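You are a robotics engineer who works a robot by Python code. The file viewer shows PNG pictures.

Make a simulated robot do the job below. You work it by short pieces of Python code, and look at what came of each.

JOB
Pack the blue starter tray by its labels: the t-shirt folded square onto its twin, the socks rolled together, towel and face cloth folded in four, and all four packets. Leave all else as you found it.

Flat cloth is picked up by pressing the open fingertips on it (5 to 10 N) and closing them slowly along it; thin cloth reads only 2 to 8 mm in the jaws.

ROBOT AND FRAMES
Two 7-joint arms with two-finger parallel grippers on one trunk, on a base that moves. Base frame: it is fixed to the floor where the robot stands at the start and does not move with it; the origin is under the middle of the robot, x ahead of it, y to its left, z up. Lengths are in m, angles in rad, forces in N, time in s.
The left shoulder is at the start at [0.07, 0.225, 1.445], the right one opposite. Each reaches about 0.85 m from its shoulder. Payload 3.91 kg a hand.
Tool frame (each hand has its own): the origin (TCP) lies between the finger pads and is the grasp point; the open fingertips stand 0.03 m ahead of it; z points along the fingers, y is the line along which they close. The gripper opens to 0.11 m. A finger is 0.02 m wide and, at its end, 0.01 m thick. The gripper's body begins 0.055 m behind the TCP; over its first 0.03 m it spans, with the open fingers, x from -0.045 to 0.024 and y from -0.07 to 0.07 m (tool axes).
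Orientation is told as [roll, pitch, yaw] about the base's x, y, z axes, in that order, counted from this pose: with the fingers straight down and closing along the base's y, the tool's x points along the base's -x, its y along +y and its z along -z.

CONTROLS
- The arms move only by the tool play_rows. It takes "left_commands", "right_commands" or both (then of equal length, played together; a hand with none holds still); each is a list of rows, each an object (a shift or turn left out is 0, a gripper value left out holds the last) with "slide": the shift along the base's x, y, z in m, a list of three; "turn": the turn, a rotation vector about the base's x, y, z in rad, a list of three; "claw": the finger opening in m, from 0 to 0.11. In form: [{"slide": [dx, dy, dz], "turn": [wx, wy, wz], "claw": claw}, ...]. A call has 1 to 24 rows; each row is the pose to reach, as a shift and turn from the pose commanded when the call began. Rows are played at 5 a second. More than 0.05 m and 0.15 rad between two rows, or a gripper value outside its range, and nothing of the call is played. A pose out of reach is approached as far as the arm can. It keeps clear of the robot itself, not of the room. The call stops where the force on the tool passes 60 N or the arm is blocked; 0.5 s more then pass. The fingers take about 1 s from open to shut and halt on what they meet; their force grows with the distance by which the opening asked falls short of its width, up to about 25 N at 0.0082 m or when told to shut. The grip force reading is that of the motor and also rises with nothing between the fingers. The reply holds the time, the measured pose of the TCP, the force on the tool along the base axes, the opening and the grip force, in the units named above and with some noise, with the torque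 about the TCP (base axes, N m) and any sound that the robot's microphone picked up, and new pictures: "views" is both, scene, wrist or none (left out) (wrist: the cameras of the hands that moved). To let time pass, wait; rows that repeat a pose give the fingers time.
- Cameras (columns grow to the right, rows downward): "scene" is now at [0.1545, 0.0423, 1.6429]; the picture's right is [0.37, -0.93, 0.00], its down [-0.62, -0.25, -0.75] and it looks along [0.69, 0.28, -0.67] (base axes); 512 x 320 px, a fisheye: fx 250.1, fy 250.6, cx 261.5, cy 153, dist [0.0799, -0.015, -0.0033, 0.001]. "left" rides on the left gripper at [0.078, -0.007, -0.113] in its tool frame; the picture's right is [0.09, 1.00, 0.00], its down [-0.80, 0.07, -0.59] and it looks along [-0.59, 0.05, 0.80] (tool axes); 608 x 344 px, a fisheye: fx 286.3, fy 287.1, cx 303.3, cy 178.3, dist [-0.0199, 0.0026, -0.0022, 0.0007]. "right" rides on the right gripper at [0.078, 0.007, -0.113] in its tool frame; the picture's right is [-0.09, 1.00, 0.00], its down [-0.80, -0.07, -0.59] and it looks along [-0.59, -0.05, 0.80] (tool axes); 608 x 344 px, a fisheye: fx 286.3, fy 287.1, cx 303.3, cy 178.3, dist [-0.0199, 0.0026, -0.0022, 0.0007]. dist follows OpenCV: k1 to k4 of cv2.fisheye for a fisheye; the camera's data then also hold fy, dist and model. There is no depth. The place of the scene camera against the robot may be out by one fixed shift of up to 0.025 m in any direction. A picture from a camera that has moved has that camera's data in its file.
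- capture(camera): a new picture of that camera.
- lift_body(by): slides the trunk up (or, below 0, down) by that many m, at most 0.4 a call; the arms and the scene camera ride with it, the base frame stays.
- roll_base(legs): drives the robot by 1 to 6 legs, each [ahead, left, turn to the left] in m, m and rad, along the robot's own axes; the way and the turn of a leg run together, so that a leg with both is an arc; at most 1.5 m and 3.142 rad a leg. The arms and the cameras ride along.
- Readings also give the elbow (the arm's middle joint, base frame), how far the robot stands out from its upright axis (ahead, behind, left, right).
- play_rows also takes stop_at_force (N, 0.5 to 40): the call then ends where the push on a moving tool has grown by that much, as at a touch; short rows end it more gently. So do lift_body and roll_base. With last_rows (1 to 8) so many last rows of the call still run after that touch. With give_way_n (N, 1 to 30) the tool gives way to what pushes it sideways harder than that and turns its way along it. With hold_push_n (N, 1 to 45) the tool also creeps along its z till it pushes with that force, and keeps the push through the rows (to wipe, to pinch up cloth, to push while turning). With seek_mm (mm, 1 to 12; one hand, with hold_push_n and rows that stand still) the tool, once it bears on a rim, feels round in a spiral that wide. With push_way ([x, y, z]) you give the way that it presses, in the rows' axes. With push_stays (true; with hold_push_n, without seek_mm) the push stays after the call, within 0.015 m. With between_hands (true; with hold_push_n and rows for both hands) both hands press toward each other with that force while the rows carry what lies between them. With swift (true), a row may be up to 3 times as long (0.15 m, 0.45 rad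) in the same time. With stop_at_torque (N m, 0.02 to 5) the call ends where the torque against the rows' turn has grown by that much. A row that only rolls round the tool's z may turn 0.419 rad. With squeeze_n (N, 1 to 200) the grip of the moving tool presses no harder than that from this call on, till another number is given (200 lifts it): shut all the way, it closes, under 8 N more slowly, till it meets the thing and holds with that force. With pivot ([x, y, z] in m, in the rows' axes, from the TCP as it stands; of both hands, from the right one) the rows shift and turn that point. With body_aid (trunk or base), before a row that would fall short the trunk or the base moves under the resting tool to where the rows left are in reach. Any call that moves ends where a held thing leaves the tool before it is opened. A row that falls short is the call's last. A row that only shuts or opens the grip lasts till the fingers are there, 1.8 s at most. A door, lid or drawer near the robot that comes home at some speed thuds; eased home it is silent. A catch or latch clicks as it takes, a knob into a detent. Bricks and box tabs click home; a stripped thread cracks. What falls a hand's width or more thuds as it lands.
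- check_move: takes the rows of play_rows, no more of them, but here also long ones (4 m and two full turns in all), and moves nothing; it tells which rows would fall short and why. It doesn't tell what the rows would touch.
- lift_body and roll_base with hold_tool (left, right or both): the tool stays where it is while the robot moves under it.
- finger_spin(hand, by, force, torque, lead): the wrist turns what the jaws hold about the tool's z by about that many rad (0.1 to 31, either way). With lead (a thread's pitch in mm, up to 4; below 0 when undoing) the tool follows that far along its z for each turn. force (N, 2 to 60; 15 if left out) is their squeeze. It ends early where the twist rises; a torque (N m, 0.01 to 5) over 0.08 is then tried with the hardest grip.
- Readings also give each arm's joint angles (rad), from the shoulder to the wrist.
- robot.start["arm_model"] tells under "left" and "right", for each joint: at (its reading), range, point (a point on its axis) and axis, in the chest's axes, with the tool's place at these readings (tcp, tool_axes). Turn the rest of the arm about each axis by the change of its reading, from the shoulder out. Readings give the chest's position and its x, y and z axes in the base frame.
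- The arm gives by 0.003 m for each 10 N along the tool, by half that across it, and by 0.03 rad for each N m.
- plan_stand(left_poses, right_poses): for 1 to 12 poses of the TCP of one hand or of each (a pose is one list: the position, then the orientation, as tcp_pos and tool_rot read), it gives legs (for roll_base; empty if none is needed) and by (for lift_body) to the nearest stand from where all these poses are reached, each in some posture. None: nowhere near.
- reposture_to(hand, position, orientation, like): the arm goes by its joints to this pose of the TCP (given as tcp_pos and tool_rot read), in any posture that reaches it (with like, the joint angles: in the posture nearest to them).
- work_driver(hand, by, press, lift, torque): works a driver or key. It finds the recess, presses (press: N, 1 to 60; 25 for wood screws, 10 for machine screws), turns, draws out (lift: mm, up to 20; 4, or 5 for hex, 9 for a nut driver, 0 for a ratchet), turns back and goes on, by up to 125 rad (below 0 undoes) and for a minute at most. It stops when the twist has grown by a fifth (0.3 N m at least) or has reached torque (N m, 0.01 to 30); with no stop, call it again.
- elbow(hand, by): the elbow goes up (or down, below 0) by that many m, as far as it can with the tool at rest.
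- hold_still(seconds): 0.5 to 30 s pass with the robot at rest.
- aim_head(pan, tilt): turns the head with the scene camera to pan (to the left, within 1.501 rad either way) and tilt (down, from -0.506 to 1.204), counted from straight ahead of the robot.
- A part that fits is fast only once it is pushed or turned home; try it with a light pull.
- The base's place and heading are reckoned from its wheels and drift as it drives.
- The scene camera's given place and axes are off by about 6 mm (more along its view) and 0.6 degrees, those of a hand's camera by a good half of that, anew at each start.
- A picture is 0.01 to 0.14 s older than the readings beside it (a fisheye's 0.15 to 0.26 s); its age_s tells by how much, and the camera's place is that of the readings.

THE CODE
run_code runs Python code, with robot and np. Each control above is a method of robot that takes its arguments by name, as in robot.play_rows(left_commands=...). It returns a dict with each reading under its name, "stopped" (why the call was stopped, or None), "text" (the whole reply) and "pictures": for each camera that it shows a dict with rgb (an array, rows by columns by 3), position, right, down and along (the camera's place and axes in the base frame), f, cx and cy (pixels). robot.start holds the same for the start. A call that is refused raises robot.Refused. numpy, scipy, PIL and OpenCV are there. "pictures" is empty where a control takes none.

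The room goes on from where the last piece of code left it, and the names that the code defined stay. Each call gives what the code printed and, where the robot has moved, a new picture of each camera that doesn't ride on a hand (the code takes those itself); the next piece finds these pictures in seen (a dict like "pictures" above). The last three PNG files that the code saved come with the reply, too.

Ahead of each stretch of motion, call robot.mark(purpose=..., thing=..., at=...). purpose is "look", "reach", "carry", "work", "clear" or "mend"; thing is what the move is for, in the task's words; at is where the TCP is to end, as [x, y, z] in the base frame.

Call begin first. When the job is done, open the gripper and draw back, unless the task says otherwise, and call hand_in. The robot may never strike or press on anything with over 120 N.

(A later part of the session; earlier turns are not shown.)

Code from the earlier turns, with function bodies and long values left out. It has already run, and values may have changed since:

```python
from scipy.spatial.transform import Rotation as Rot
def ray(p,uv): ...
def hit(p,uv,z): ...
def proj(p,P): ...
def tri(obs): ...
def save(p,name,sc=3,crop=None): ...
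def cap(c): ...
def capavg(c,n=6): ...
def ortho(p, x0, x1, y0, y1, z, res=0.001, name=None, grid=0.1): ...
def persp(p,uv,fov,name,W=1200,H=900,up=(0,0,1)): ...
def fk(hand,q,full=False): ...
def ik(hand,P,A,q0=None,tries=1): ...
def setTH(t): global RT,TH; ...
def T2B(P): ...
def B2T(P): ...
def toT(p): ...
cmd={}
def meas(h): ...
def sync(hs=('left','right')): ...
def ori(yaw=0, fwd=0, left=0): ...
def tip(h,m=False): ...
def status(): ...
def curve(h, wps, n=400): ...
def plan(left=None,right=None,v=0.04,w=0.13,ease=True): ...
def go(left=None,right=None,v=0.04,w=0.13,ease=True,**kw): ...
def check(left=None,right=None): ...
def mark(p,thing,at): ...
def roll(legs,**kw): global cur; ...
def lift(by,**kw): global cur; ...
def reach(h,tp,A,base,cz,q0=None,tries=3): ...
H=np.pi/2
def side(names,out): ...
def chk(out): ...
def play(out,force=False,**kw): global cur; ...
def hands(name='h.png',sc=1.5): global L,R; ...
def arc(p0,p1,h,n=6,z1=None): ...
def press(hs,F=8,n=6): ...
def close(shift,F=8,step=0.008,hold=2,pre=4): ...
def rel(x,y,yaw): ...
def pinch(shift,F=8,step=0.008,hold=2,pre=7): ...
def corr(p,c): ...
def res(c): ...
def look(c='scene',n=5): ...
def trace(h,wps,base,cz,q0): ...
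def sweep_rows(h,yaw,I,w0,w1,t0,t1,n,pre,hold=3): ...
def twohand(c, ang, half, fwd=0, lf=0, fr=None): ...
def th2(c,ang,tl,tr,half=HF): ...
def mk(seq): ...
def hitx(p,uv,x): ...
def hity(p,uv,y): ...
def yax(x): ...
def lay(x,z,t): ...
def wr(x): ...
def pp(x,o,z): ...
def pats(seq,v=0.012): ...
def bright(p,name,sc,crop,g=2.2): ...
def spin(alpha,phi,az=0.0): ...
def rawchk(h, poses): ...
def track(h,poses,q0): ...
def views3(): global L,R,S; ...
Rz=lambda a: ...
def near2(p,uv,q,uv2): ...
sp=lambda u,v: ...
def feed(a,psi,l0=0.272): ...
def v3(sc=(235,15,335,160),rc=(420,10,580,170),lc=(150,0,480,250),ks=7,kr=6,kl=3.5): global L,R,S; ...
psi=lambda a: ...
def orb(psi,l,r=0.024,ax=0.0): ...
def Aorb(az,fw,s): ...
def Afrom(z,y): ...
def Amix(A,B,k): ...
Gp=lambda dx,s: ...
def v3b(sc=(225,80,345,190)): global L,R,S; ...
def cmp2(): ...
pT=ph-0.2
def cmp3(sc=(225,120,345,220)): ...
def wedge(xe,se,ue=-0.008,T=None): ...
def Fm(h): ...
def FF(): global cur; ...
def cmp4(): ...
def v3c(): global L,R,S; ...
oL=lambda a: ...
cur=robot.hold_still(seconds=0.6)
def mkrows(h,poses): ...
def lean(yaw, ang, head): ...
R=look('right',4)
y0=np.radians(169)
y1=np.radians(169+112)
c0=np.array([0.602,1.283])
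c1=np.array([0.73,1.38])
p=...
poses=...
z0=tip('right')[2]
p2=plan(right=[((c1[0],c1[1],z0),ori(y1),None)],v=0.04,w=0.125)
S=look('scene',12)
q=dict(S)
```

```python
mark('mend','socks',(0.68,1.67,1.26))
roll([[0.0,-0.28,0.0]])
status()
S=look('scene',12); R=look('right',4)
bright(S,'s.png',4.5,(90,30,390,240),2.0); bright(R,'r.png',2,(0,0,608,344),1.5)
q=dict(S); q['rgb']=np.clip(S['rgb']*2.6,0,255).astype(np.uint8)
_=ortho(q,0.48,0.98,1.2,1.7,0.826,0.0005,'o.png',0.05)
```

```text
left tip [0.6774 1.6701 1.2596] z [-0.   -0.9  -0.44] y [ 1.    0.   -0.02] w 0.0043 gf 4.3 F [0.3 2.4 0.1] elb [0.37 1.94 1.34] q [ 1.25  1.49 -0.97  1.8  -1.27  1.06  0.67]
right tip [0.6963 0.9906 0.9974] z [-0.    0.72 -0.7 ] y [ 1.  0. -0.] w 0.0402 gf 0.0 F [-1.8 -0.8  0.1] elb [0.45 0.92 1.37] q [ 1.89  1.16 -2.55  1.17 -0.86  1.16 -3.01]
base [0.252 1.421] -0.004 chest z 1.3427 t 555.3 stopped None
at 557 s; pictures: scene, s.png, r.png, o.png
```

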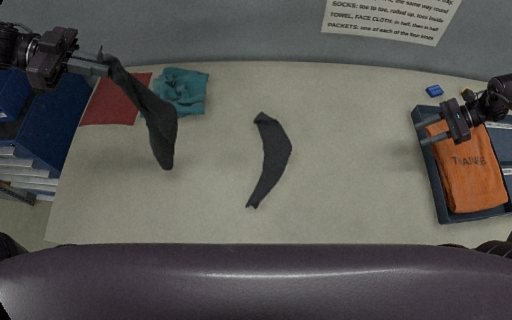

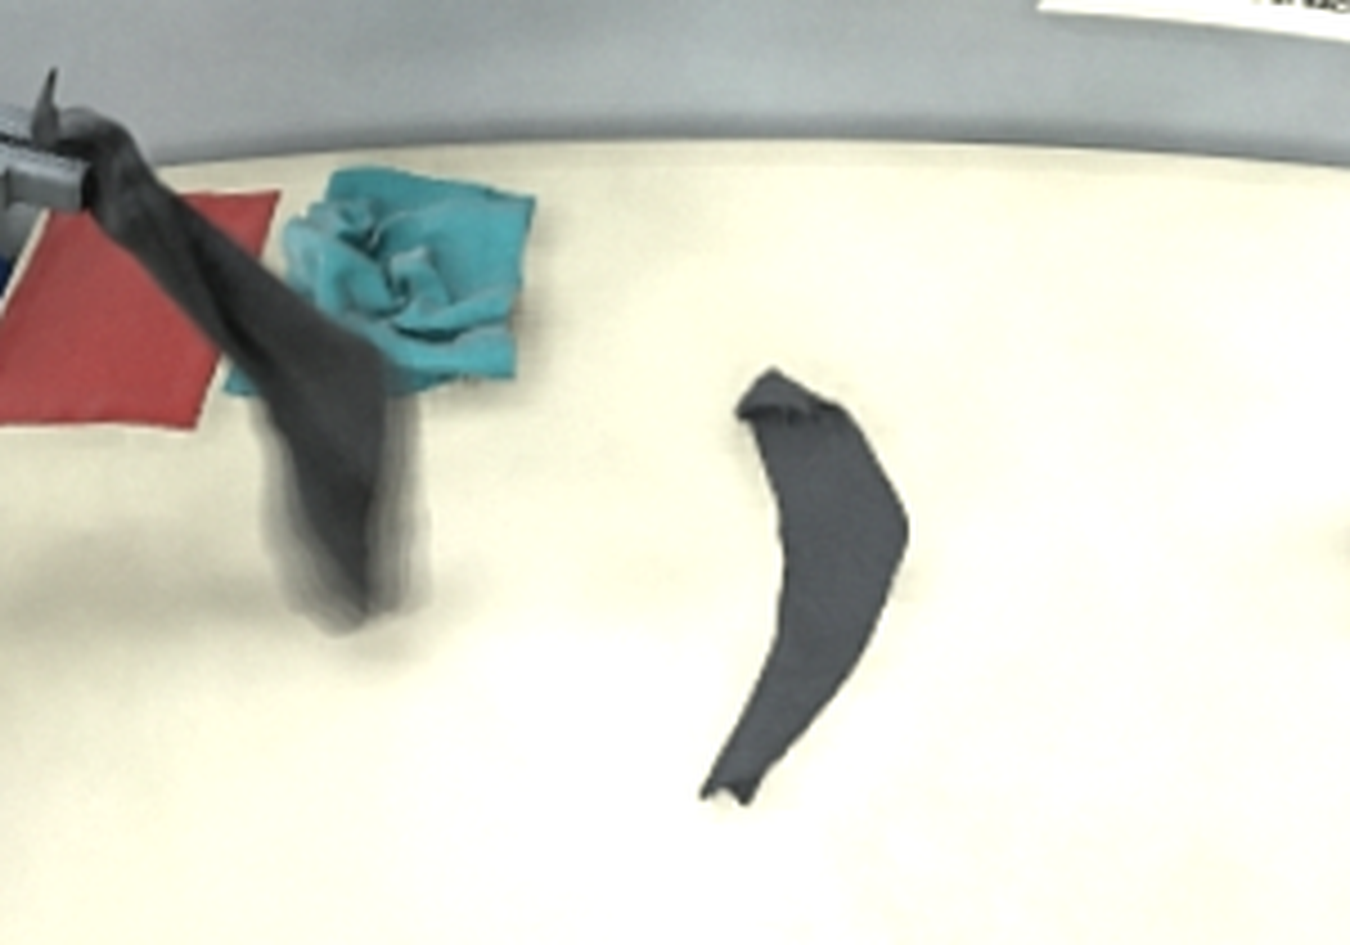

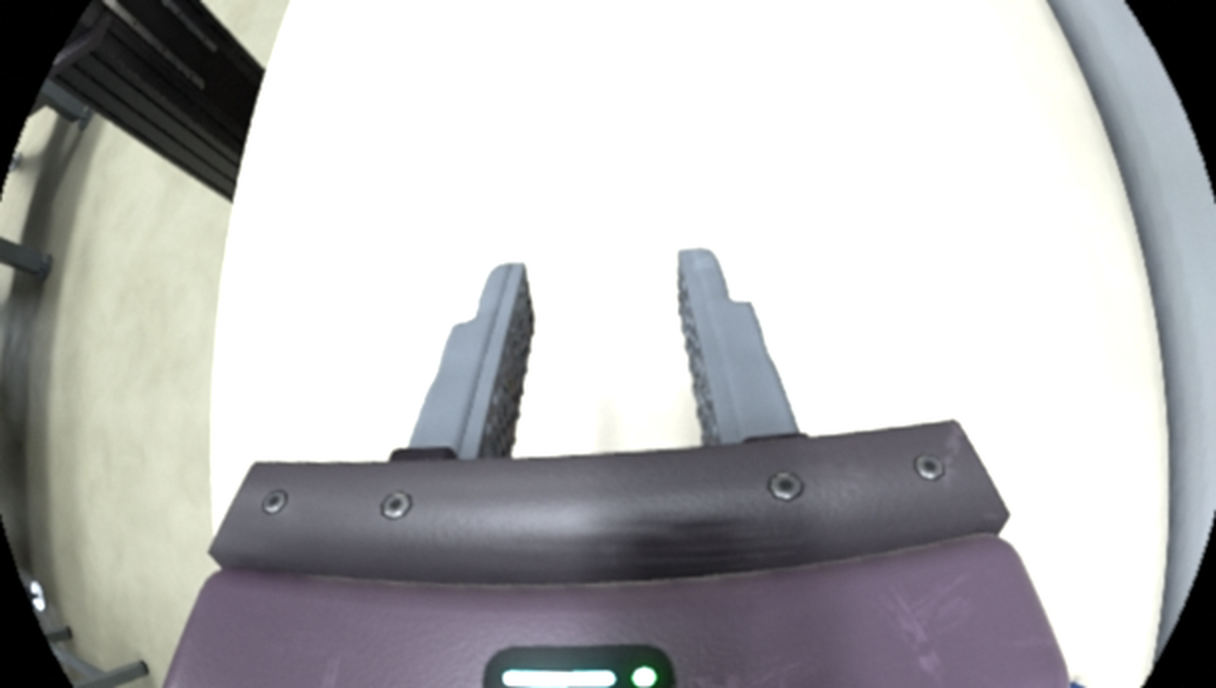

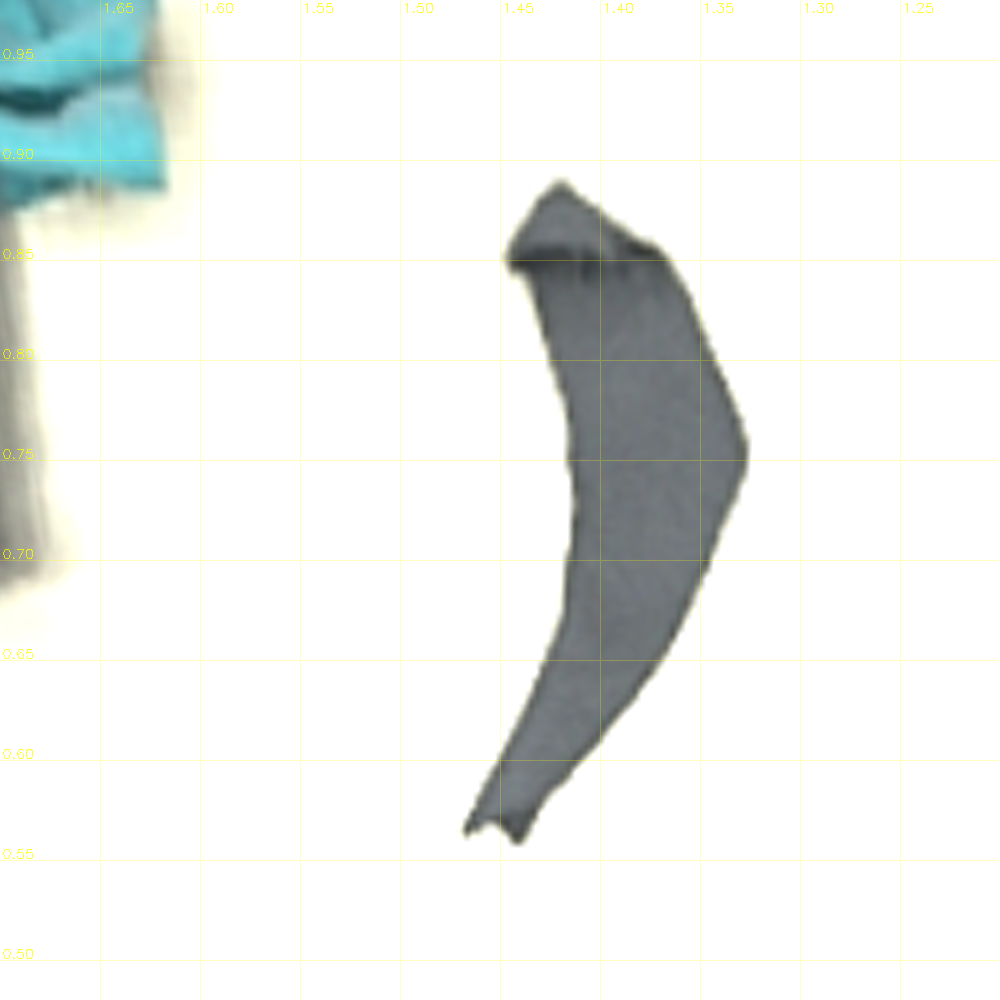

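```python
base=(0.252,1.421,-0.004); cz=1.3427
def rspin(alpha,psi,az=0.0):
    # right hand as spindle pointing +y, camera on top at psi=0; psi>0 turns the top toward far (+x)
    A=Rot.from_rotvec([0,0,az]).as_matrix()@lean(3*H,H-alpha,H)
    return A@Rot.from_rotvec([0,0,psi]).as_matrix()
print(np.round(rspin(0,0),2),np.round(rspin(0,0.3),2))
p=plan(right=[((0.61,1.28,0.94),rspin(0.5,0.0),0.04)],v=0.04); print(chk(p))
poses=[(P+0.03*A[:,2],A) for P,A,c in p['right'][::2]]+[((0.62,1.42,1.0),rspin(0.2,s)) for s in np.linspace(0,6.28,15)]
for (q,e,el) in track('right',poses,cur['right_joint angles']): print(np.round(q,2),round(e,4),np.round(el,2))
```

```text
[[ 0.  1.  0.]
 [ 0. -0.  1.]
 [ 1. -0. -0.]] [[ 0.3   0.96  0.  ]
 [ 0.   -0.    1.  ]
 [ 0.96 -0.3  -0.  ]]
every row is in reach
[ 1.87  1.19 -2.52  1.23 -0.84  1.12 -2.97] 0.0 [0.44 0.92 1.36]
[ 1.81  1.3  -2.42  1.49 -0.71  0.97 -2.81] 0.0 [0.41 0.91 1.35]
[ 1.7   1.33 -2.37  1.68 -0.51  0.85 -2.65] 0.0 [0.4  0.91 1.34]
[ 1.55  1.28 -2.33  1.81 -0.29  0.73 -2.53] 0.0 [0.41 0.91 1.33]
[ 1.43  1.21 -2.3   1.86 -0.13  0.63 -2.46] 0.0 [0.43 0.92 1.31]
[ 1.2   0.97 -2.09  1.88  0.17  0.57 -2.26] 0.0 [0.48 0.96 1.27]
[ 1.15  0.99 -2.02  1.88  0.12  0.58 -1.83] 0.0 [0.48 0.95 1.26]
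[ 1.1   1.   -1.95  1.88  0.07  0.58 -1.41] 0.0 [0.47 0.95 1.26]
[ 1.05  1.01 -1.88  1.88  0.02  0.58 -0.99] 0.0 [0.47 0.95 1.25]
[ 0.99  1.02 -1.81  1.88 -0.03  0.58 -0.56] 0.0 [0.46 0.95 1.24]
[ 0.94  1.02 -1.74  1.88 -0.07  0.58 -0.14] 0.0 [0.45 0.95 1.24]
[ 0.89  1.03 -1.67  1.88 -0.12  0.58  0.29] 0.0 [0.45 0.95 1.23]
[ 0.84  1.03 -1.6   1.88 -0.16  0.57  0.72] 0.0 [0.44 0.95 1.23]
[ 0.79  1.03 -1.53  1.88 -0.2   0.57  1.14] 0.0 [0.44 0.95 1.22]
[ 0.73  1.02 -1.46  1.88 -0.24  0.57  1.57] 0.0 [0.43 0.95 1.22]
[ 0.68  1.02 -1.4   1.88 -0.29  0.56  2.  ] 0.0 [0.43 0.95 1.21]
[ 0.63  1.01 -1.33  1.88 -0.33  0.56  2.42] 0.0 [0.42 0.95 1.2 ]
[ 0.51  0.99 -1.17  1.87 -0.44  0.54  2.82] 0.0 [0.41 0.95 1.19]
[ 0.07  0.65 -0.44  1.8  -1.06  0.35  2.97] 0.0 [0.35 1.02 1.1 ]
[-0.04  0.29 -0.11  1.56 -1.44  0.17  2.97] 0.0583 [0.33 1.11 1.05]
at 559 s; pictures: scene
```

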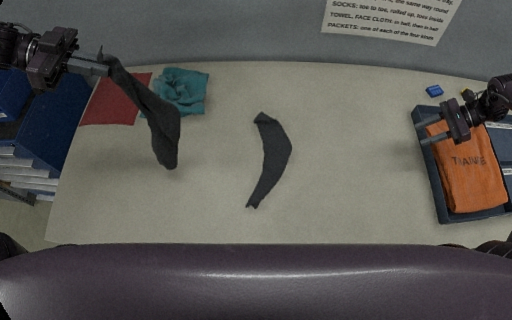

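```python
mark('reach','socks',(0.59,1.28,0.93))
go(right=[((0.59,1.28,0.93),rspin(0.45,0.0),0.04)],v=0.04)
status()
R=look('right',6); S=look('scene',12)
bright(R,'r.png',2.2,(0,0,608,344),1.7); 
u=proj(R,np.array([[0.6,1.43,0.83]]))[0]; print(u)
bright(R,'r2.png',6,(int(u[0])-110,max(0,int(u[1])-60),int(u[0])+110,max(0,int(u[1])-60)+120),2.8)
bright(S,'s.png',5,(70,30,310,230),2.2)
```

```text
left tip [0.6773 1.6723 1.2591] z [-0.   -0.9  -0.44] y [ 1.    0.01 -0.02] w 0.0043 gf 3.7 F [1.9 2.8 0.5] elb [0.37 1.94 1.34] q [ 1.26  1.49 -0.97  1.8  -1.28  1.06  0.67]
right tip [0.5902 1.2803 0.9309] z [ 0.    0.9  -0.44] y [ 1. -0. -0.] w 0.0402 gf 0.0 F [-1.  -0.4  0.2] elb [0.42 0.92 1.3 ] q [ 1.26  1.26 -2.17  1.87 -0.16  0.66 -2.55]
base [0.252 1.421] -0.004 chest z 1.3418 t 562.0 stopped None
EXTRA ["right joints allow a turn about the tool's z of: [5.585, -0.524]"]
[314.0229  84.329 ]
at 562 s; pictures: scene, r.png, r2.png, s.png
```

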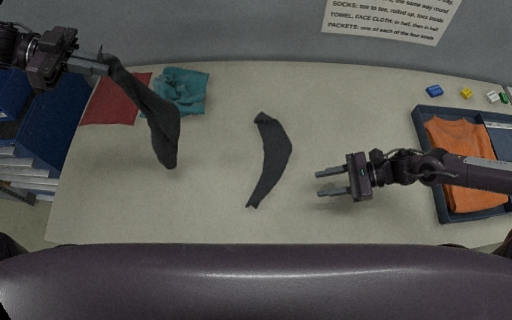

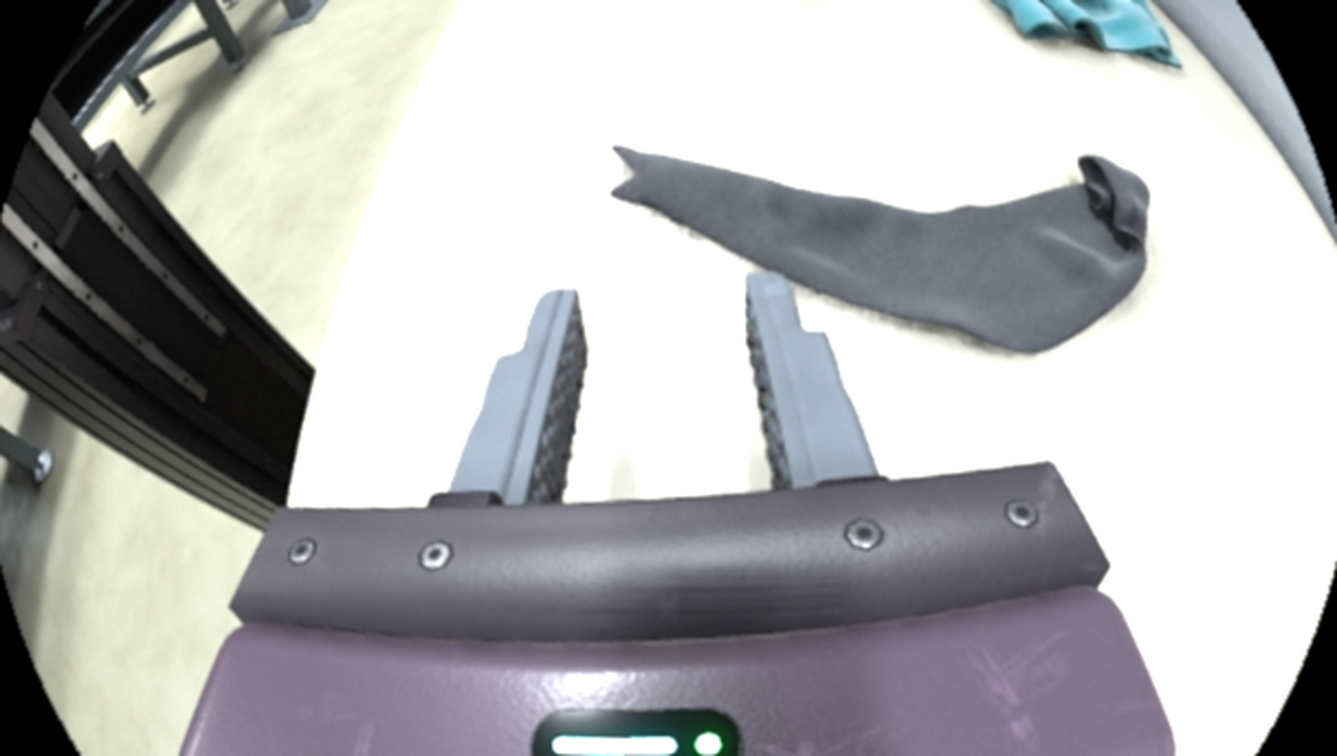

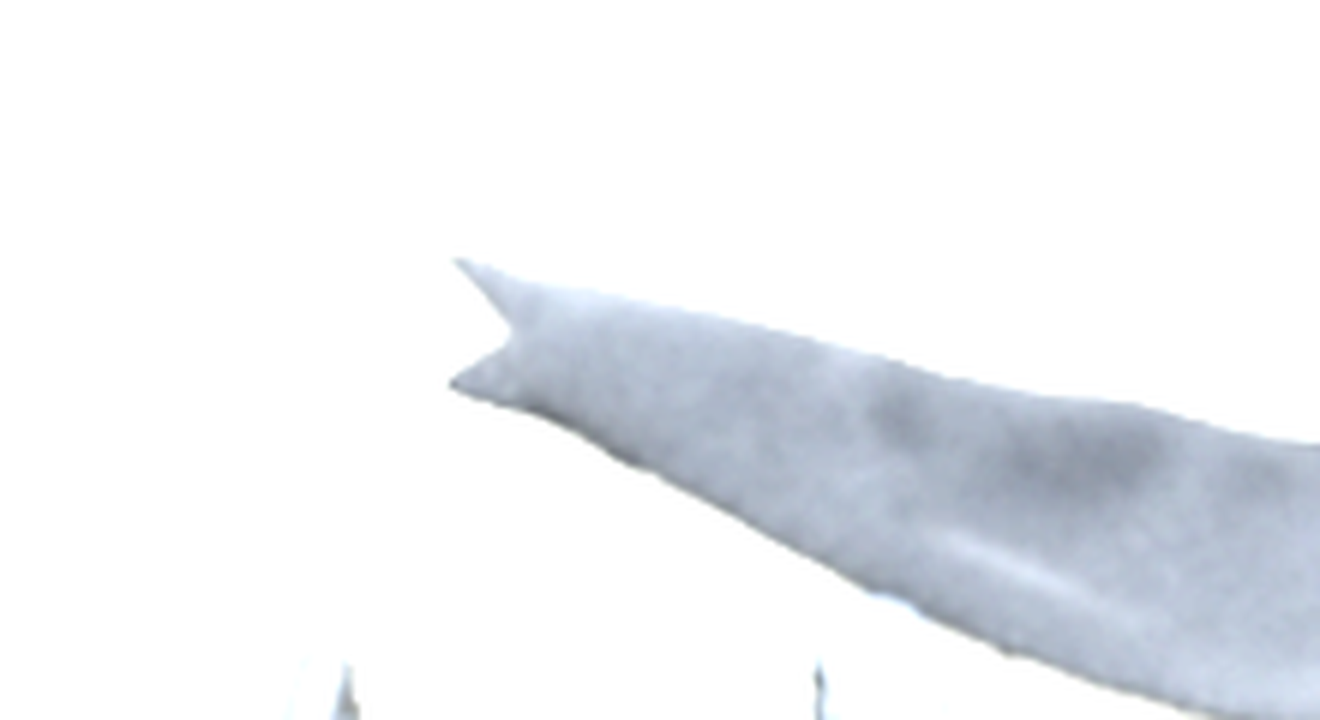

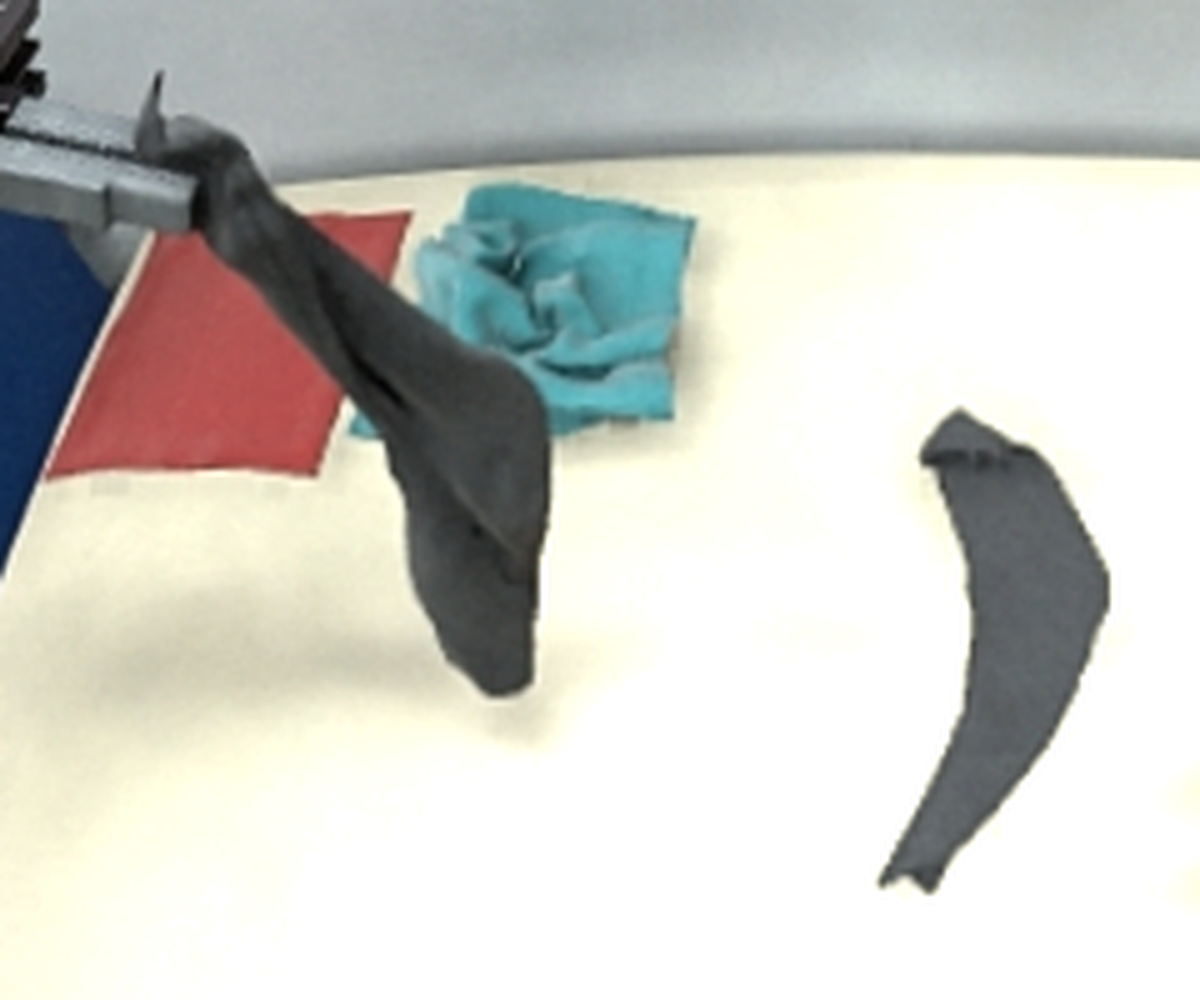

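```python
ph0=pT+3.1
p=plan(left=[((0.82,1.56,1.275),None,None),((0.965,1.435,1.255),None,None)],v=0.03); print(chk(p))
p2=plan(left=[((0.965,1.435,1.255),None,None),((0.94,1.435,1.21),None,None),((0.76,1.44,1.03),spin(0.6,ph0),None),((0.585,1.455,0.855),spin(0.8,ph0),None)],v=0.03); print(chk(p2))
mark('mend','socks',(0.585,1.455,0.855))
play(p)
cur=robot.hold_still(seconds=1.0)
status()
R=look('right',3); S=look('scene',6)
bright(R,'r.png',2.2,(0,0,608,344),1.7); bright(S,'s.png',6,(160,10,360,220),2.2)
```

```text
every row is in reach
every row is in reach
left tip [0.9649 1.4361 1.2545] z [-0.   -0.9  -0.44] y [ 1.    0.   -0.02] w 0.0043 gf 4.0 F [ 0.4 -0.9 -0.1] elb [0.62 1.67 1.38] q [ 1.72  0.13 -1.87  0.33 -0.83  1.35  0.88]
right tip [0.5906 1.279  0.9307] z [ 0.    0.9  -0.44] y [ 1. -0.  0.] w 0.0402 gf 0.1 F [-0.7  0.4  0.1] elb [0.42 0.92 1.3 ] q [ 1.26  1.26 -2.17  1.87 -0.15  0.66 -2.55]
base [0.252 1.421] -0.004 chest z 1.3423 t 567.1 stopped None
at 568 s; pictures: scene, r.png, s.png
```

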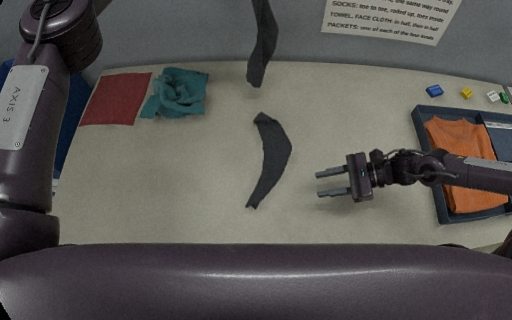

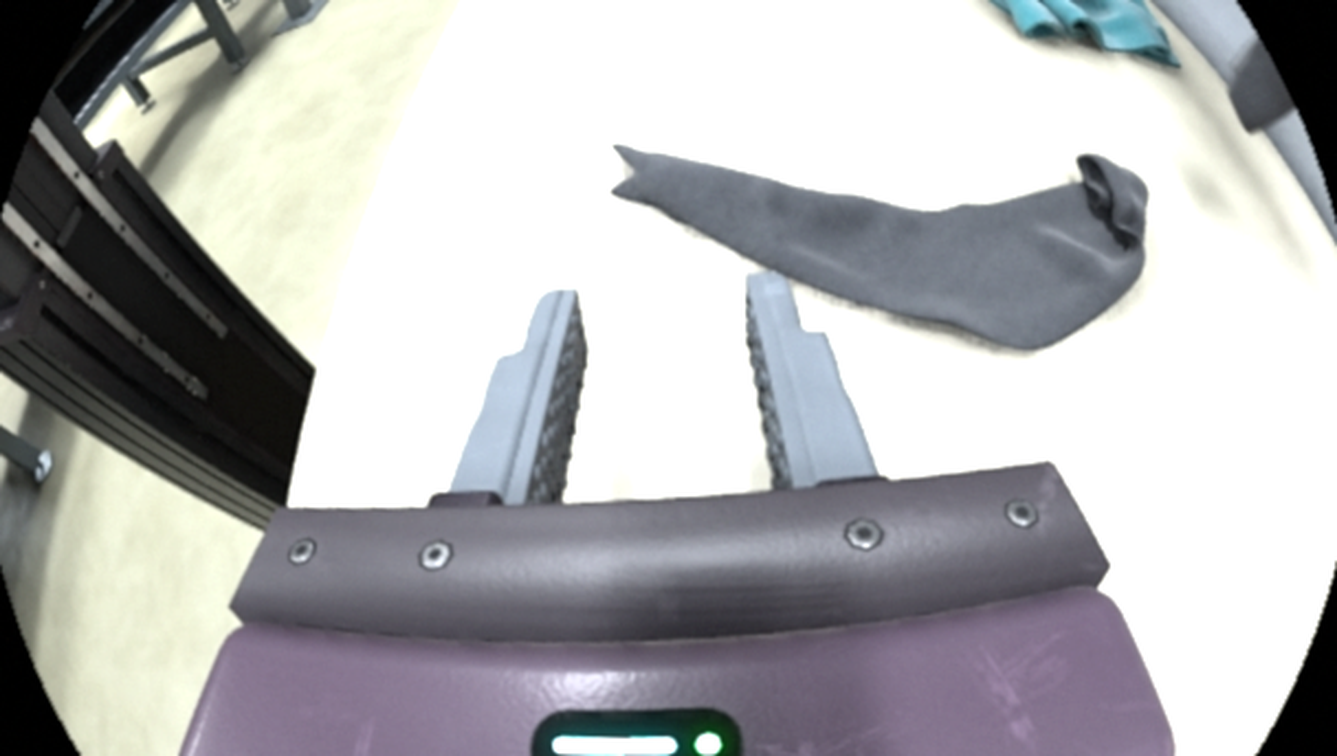

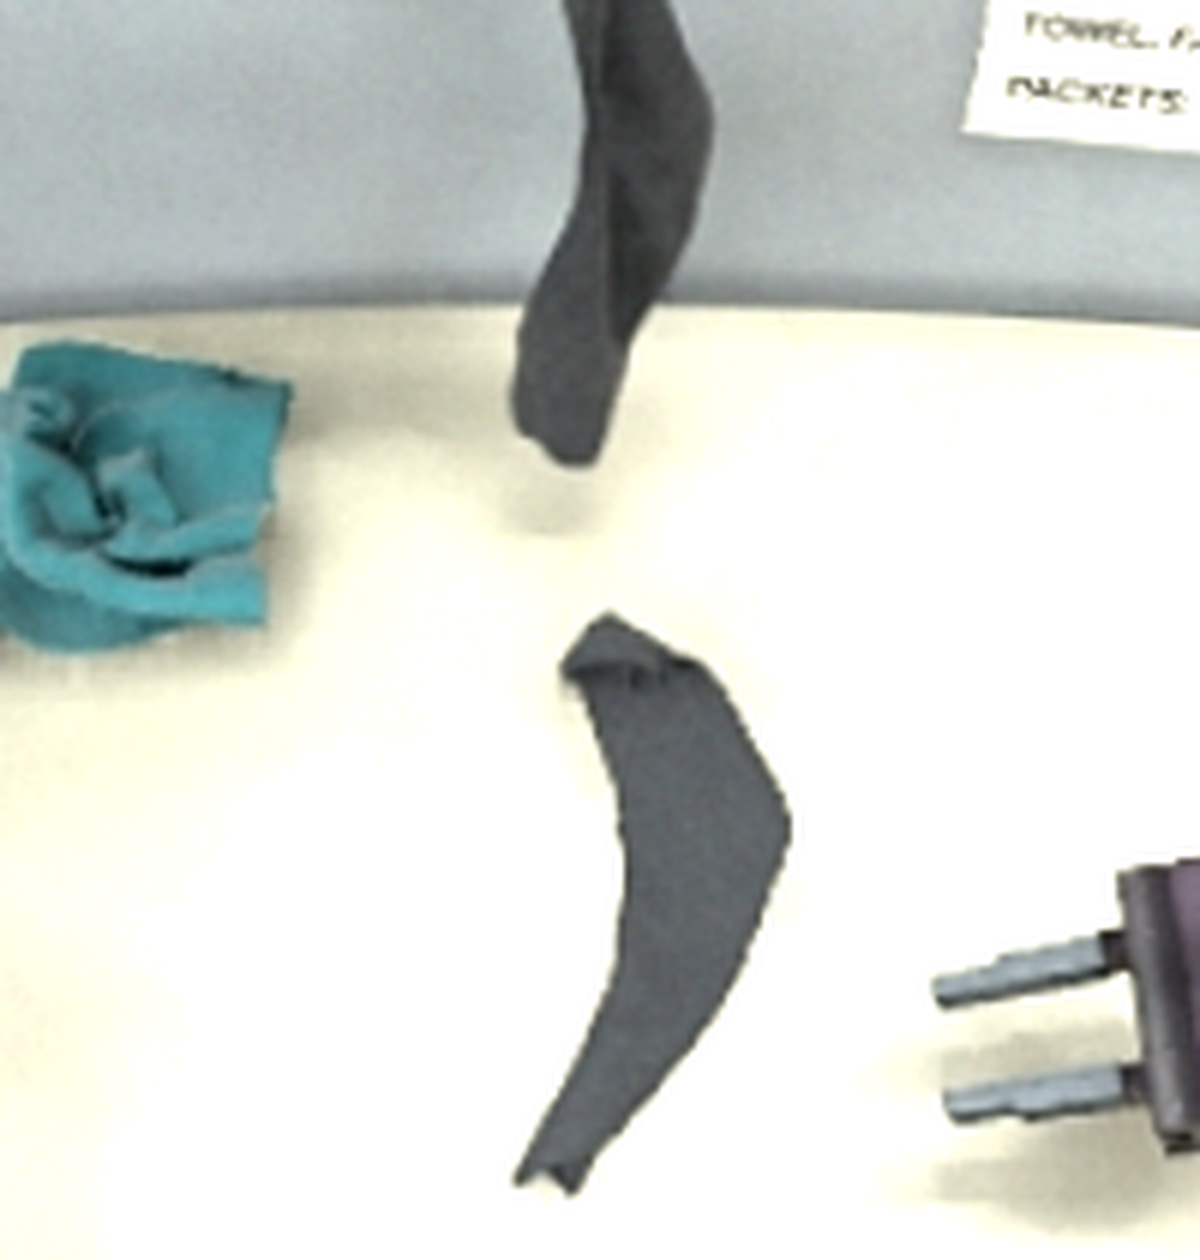

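```python
print(near2(S,(256.5,87.3),R,(567,59)))
print(hit(S,(251.7,95.8),0.82))
for nm,uv in dict(heel=(160+712/6,10+125/6),inner=(160+585/6,10+140/6)).items(): print(nm,hitx(S,uv,0.98))
```

```text
(array([0.948, 1.429, 0.896]), np.float64(0.0185))
[[0.9648 1.4526 0.82  ]]
heel [[0.98   1.3706 1.0881]]
inner [[0.98   1.4295 1.0792]]
at 568 s; pictures: none, as the robot has not moved
```

```python
go(left=[((0.945,1.415,1.195),None,None),((0.85,1.405,1.11),spin(0.5,ph0),None),((0.735,1.405,1.005),spin(0.6,ph0),None),((0.655,1.43,0.925),spin(0.72,ph0),None)],v=0.025)
status()
R=look('right',4); S=look('scene',10)
bright(R,'r.png',2.2,(0,0,608,344),1.7); bright(S,'s.png',7,(170,70,340,230),2.4)
```

```text
left tip [0.6547 1.4318 0.9249] z [-0.01 -0.75 -0.66] y [ 1.    0.   -0.01] w 0.0043 gf 3.8 F [-1.   2.4  1.2] elb [0.47 1.86 1.19] q [ 0.74  0.87 -1.25  1.82 -0.76  0.09  0.65]
right tip [0.5905 1.2793 0.9307] z [ 0.    0.9  -0.44] y [ 1. -0. -0.] w 0.0402 gf 0.0 F [-0.5  1.   0. ] elb [0.42 0.92 1.3 ] q [ 1.26  1.26 -2.17  1.87 -0.15  0.66 -2.55]
base [0.252 1.421] -0.004 chest z 1.3423 t 573.9 stopped None
EXTRA ["left joints allow a turn about the tool's z of: [4.189, -2.618]"]
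at 574 s; pictures: scene, r.png, s.png
```

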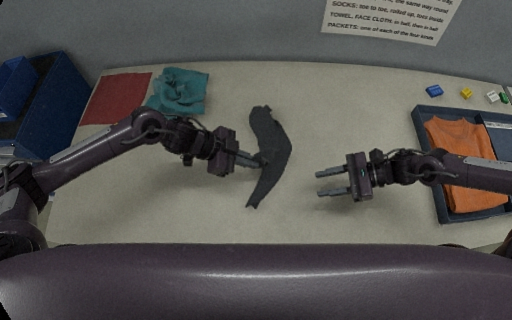

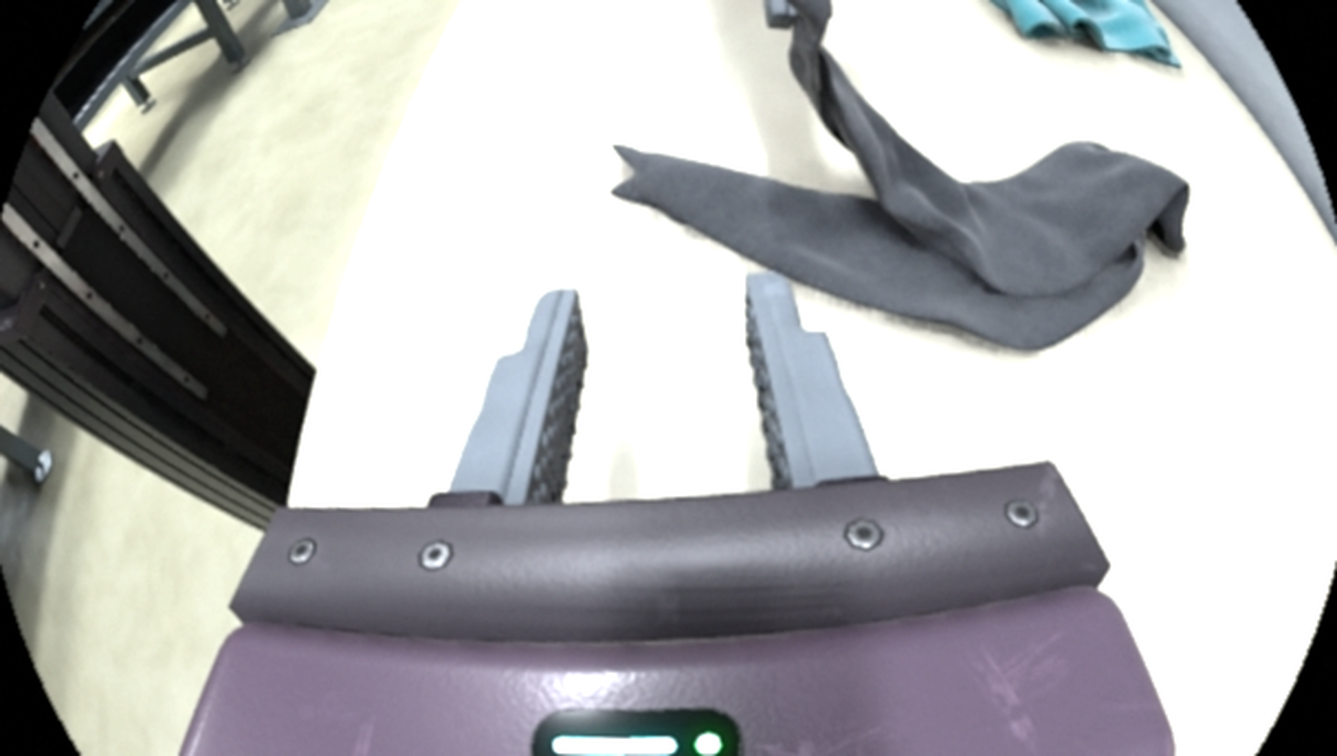

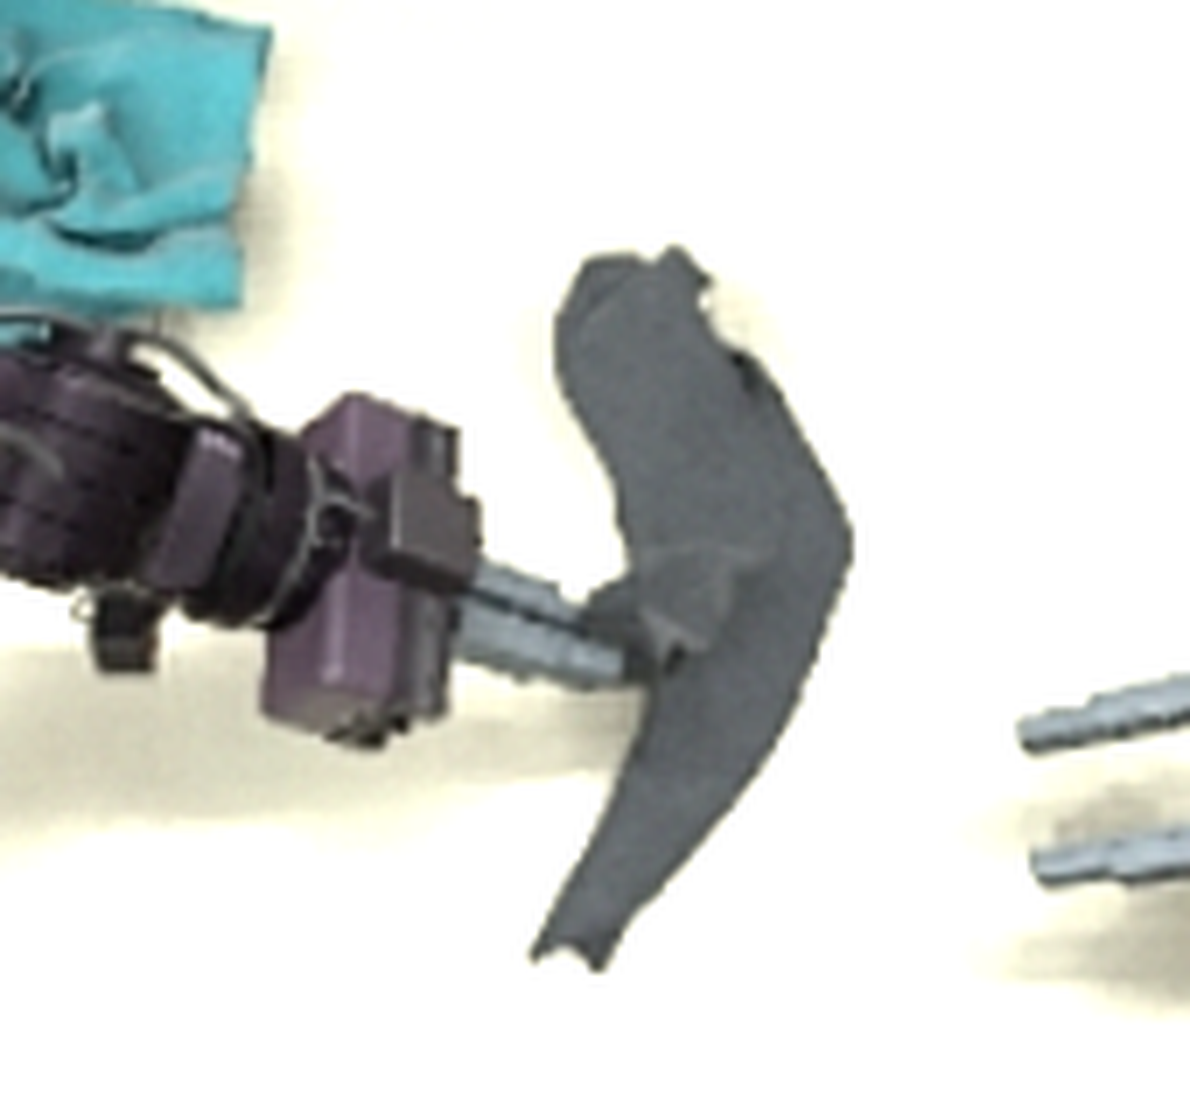

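```python
go(left=[((0.612,1.432,0.882),spin(0.8,ph0+0.45),None),((0.583,1.447,0.853),spin(0.85,ph0+0.9),None)],v=0.02)
status()
R=look('right',4); S=look('scene',10); L=look('left',4)
bright(R,'r.png',3.2,(200,0,600,200),2.2); bright(S,'s.png',7,(170,70,340,230),2.4); bright(L,'l.png',2,(0,0,608,344),1.8)
```

```text
left tip [0.5828 1.4491 0.8521] z [-0.   -0.66 -0.75] y [ 0.63 -0.59  0.51] w 0.0043 gf 4.0 F [0.8 1.8 0.6] elb [0.46 1.87 1.2 ] q [ 0.72  0.92 -1.52  1.89 -0.57 -0.08 -0.29]
right tip [0.5906 1.2792 0.9306] z [ 0.    0.9  -0.44] y [ 1. -0. -0.] w 0.0402 gf 0.0 F [-0.6  0.9 -0.1] elb [0.42 0.92 1.3 ] q [ 1.26  1.26 -2.17  1.86 -0.15  0.66 -2.55]
base [0.252 1.421] -0.004 chest z 1.3425 t 575.9 stopped None
EXTRA ["left joints allow a turn about the tool's z of: [3.142, -3.491]"]
at 576 s; pictures: scene, r.png, s.png, l.png
```

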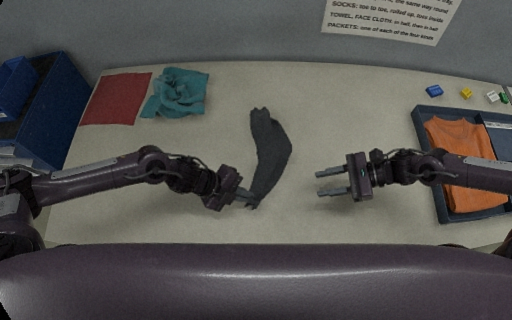

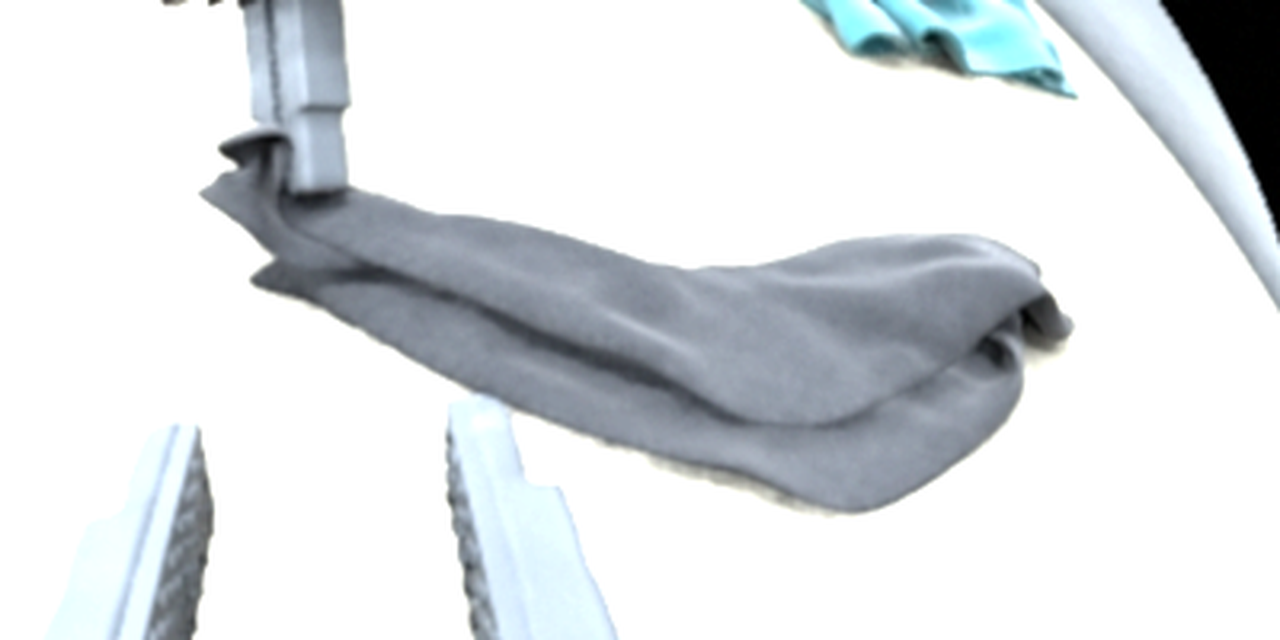

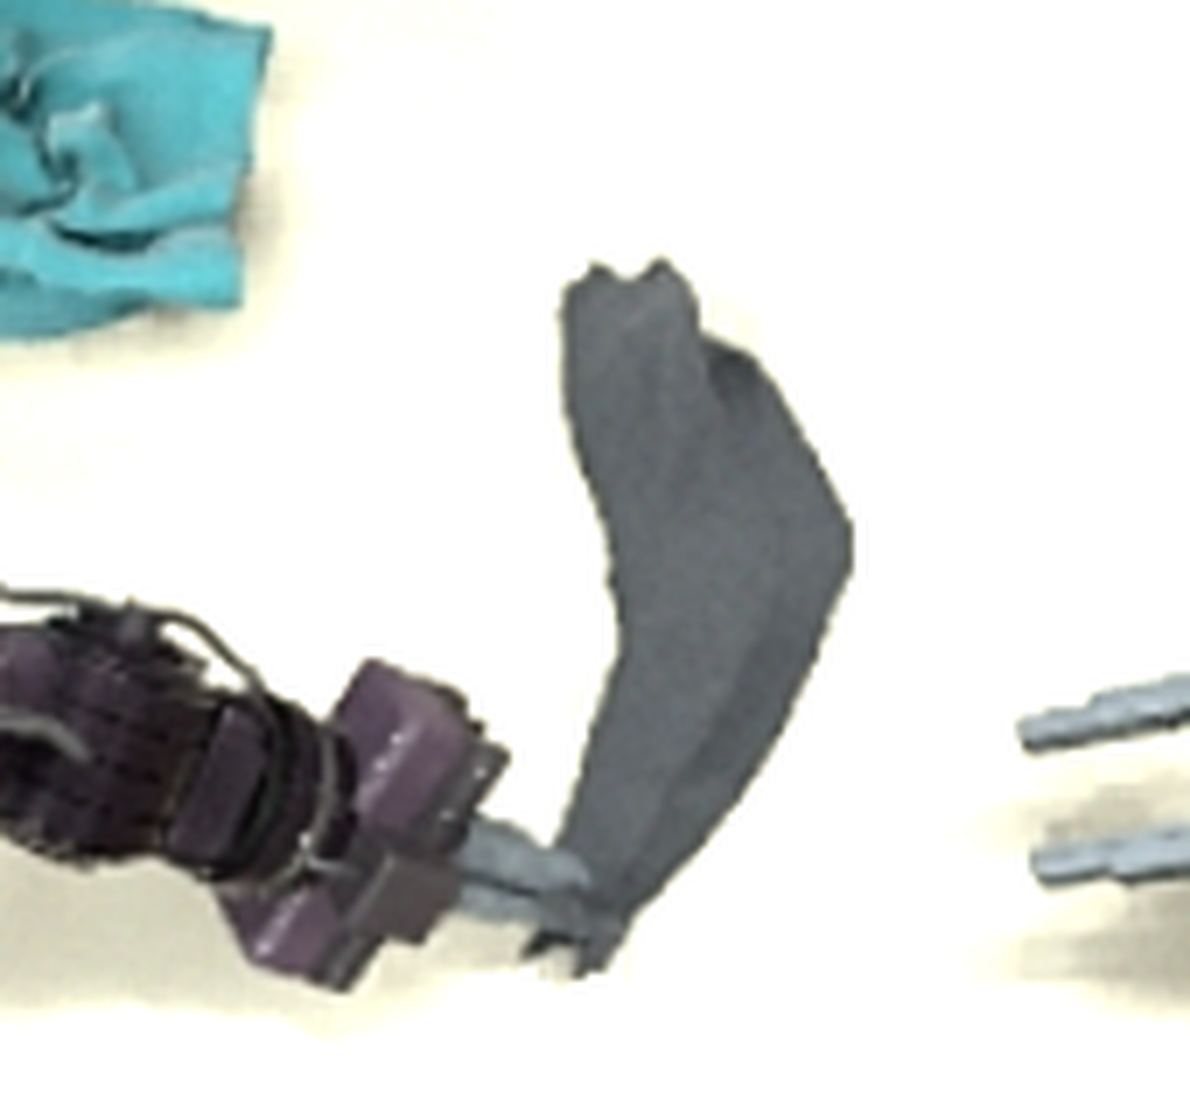

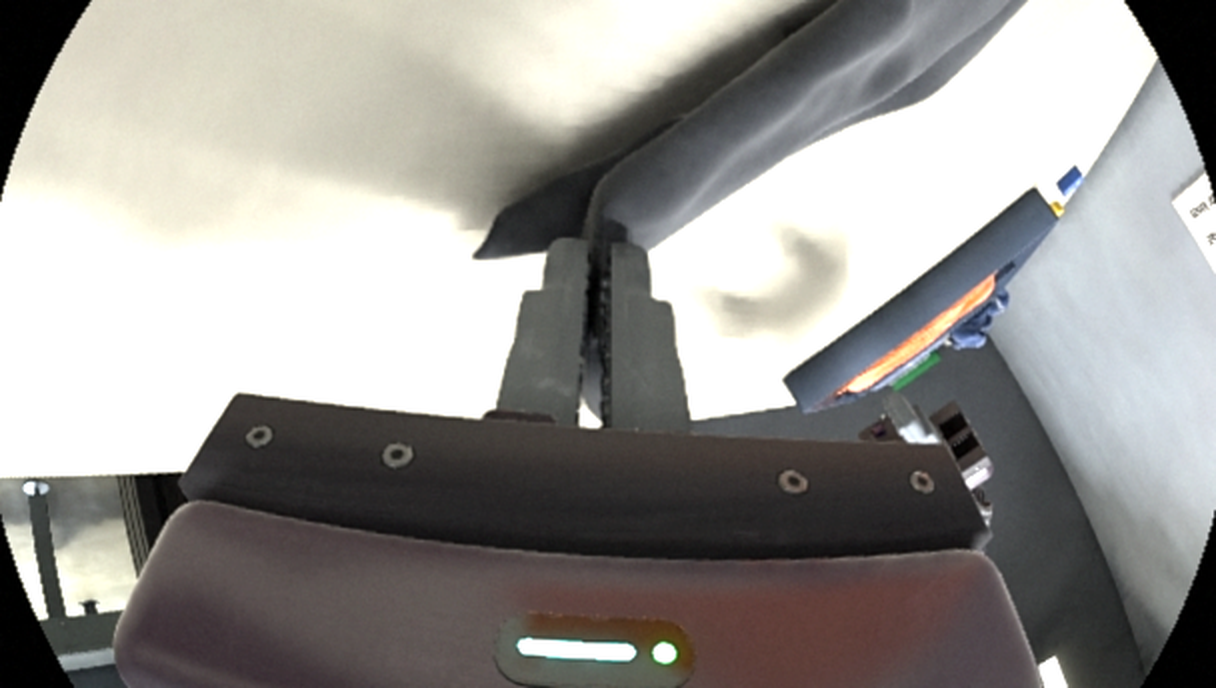

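```python
mark('clear','socks',(0.60,1.49,0.93))
t0=np.array([0.586,1.440,0.847])
go(left=[(t0,None,None),(t0+[0,0,0.002],None,0.018),(t0+[0,0.002,0.004],None,0.022),(t0+[0.002,0.035,0.035],None,0.03),((0.60,1.50,0.93),ori(-0.6,0.35,-0.3),0.06)],v=0.025,squeeze_n=200)
status()
R=look('right',4); S=look('scene',10); L=look('left',4)
bright(R,'r.png',3.2,(200,0,600,200),2.2); bright(S,'s.png',7,(170,70,340,230),2.4); bright(L,'l.png',2,(0,0,608,344),1.8)
```

```text
left tip [0.6006 1.5024 0.9302] z [ 0.34 -0.29 -0.89] y [ 0.57  0.82 -0.05] w 0.0593 gf 0.0 F [-1.2  2.1 -0.2] elb [0.44 1.89 1.2 ] q [ 0.63  0.99 -1.25  2.3  -0.89 -0.83  1.75]
right tip [0.5903 1.2793 0.9307] z [ 0.    0.9  -0.44] y [ 1. -0. -0.] w 0.0402 gf 0.0 F [-2.   0.9  0.2] elb [0.42 0.92 1.3 ] q [ 1.26  1.26 -2.17  1.86 -0.15  0.66 -2.55]
base [0.252 1.421] -0.004 chest z 1.3425 t 580.2 stopped None
EXTRA ["left joints allow a turn about the tool's z of: [5.236, -2.793]"]
at 580 s; pictures: scene, r.png, s.png, l.png
```

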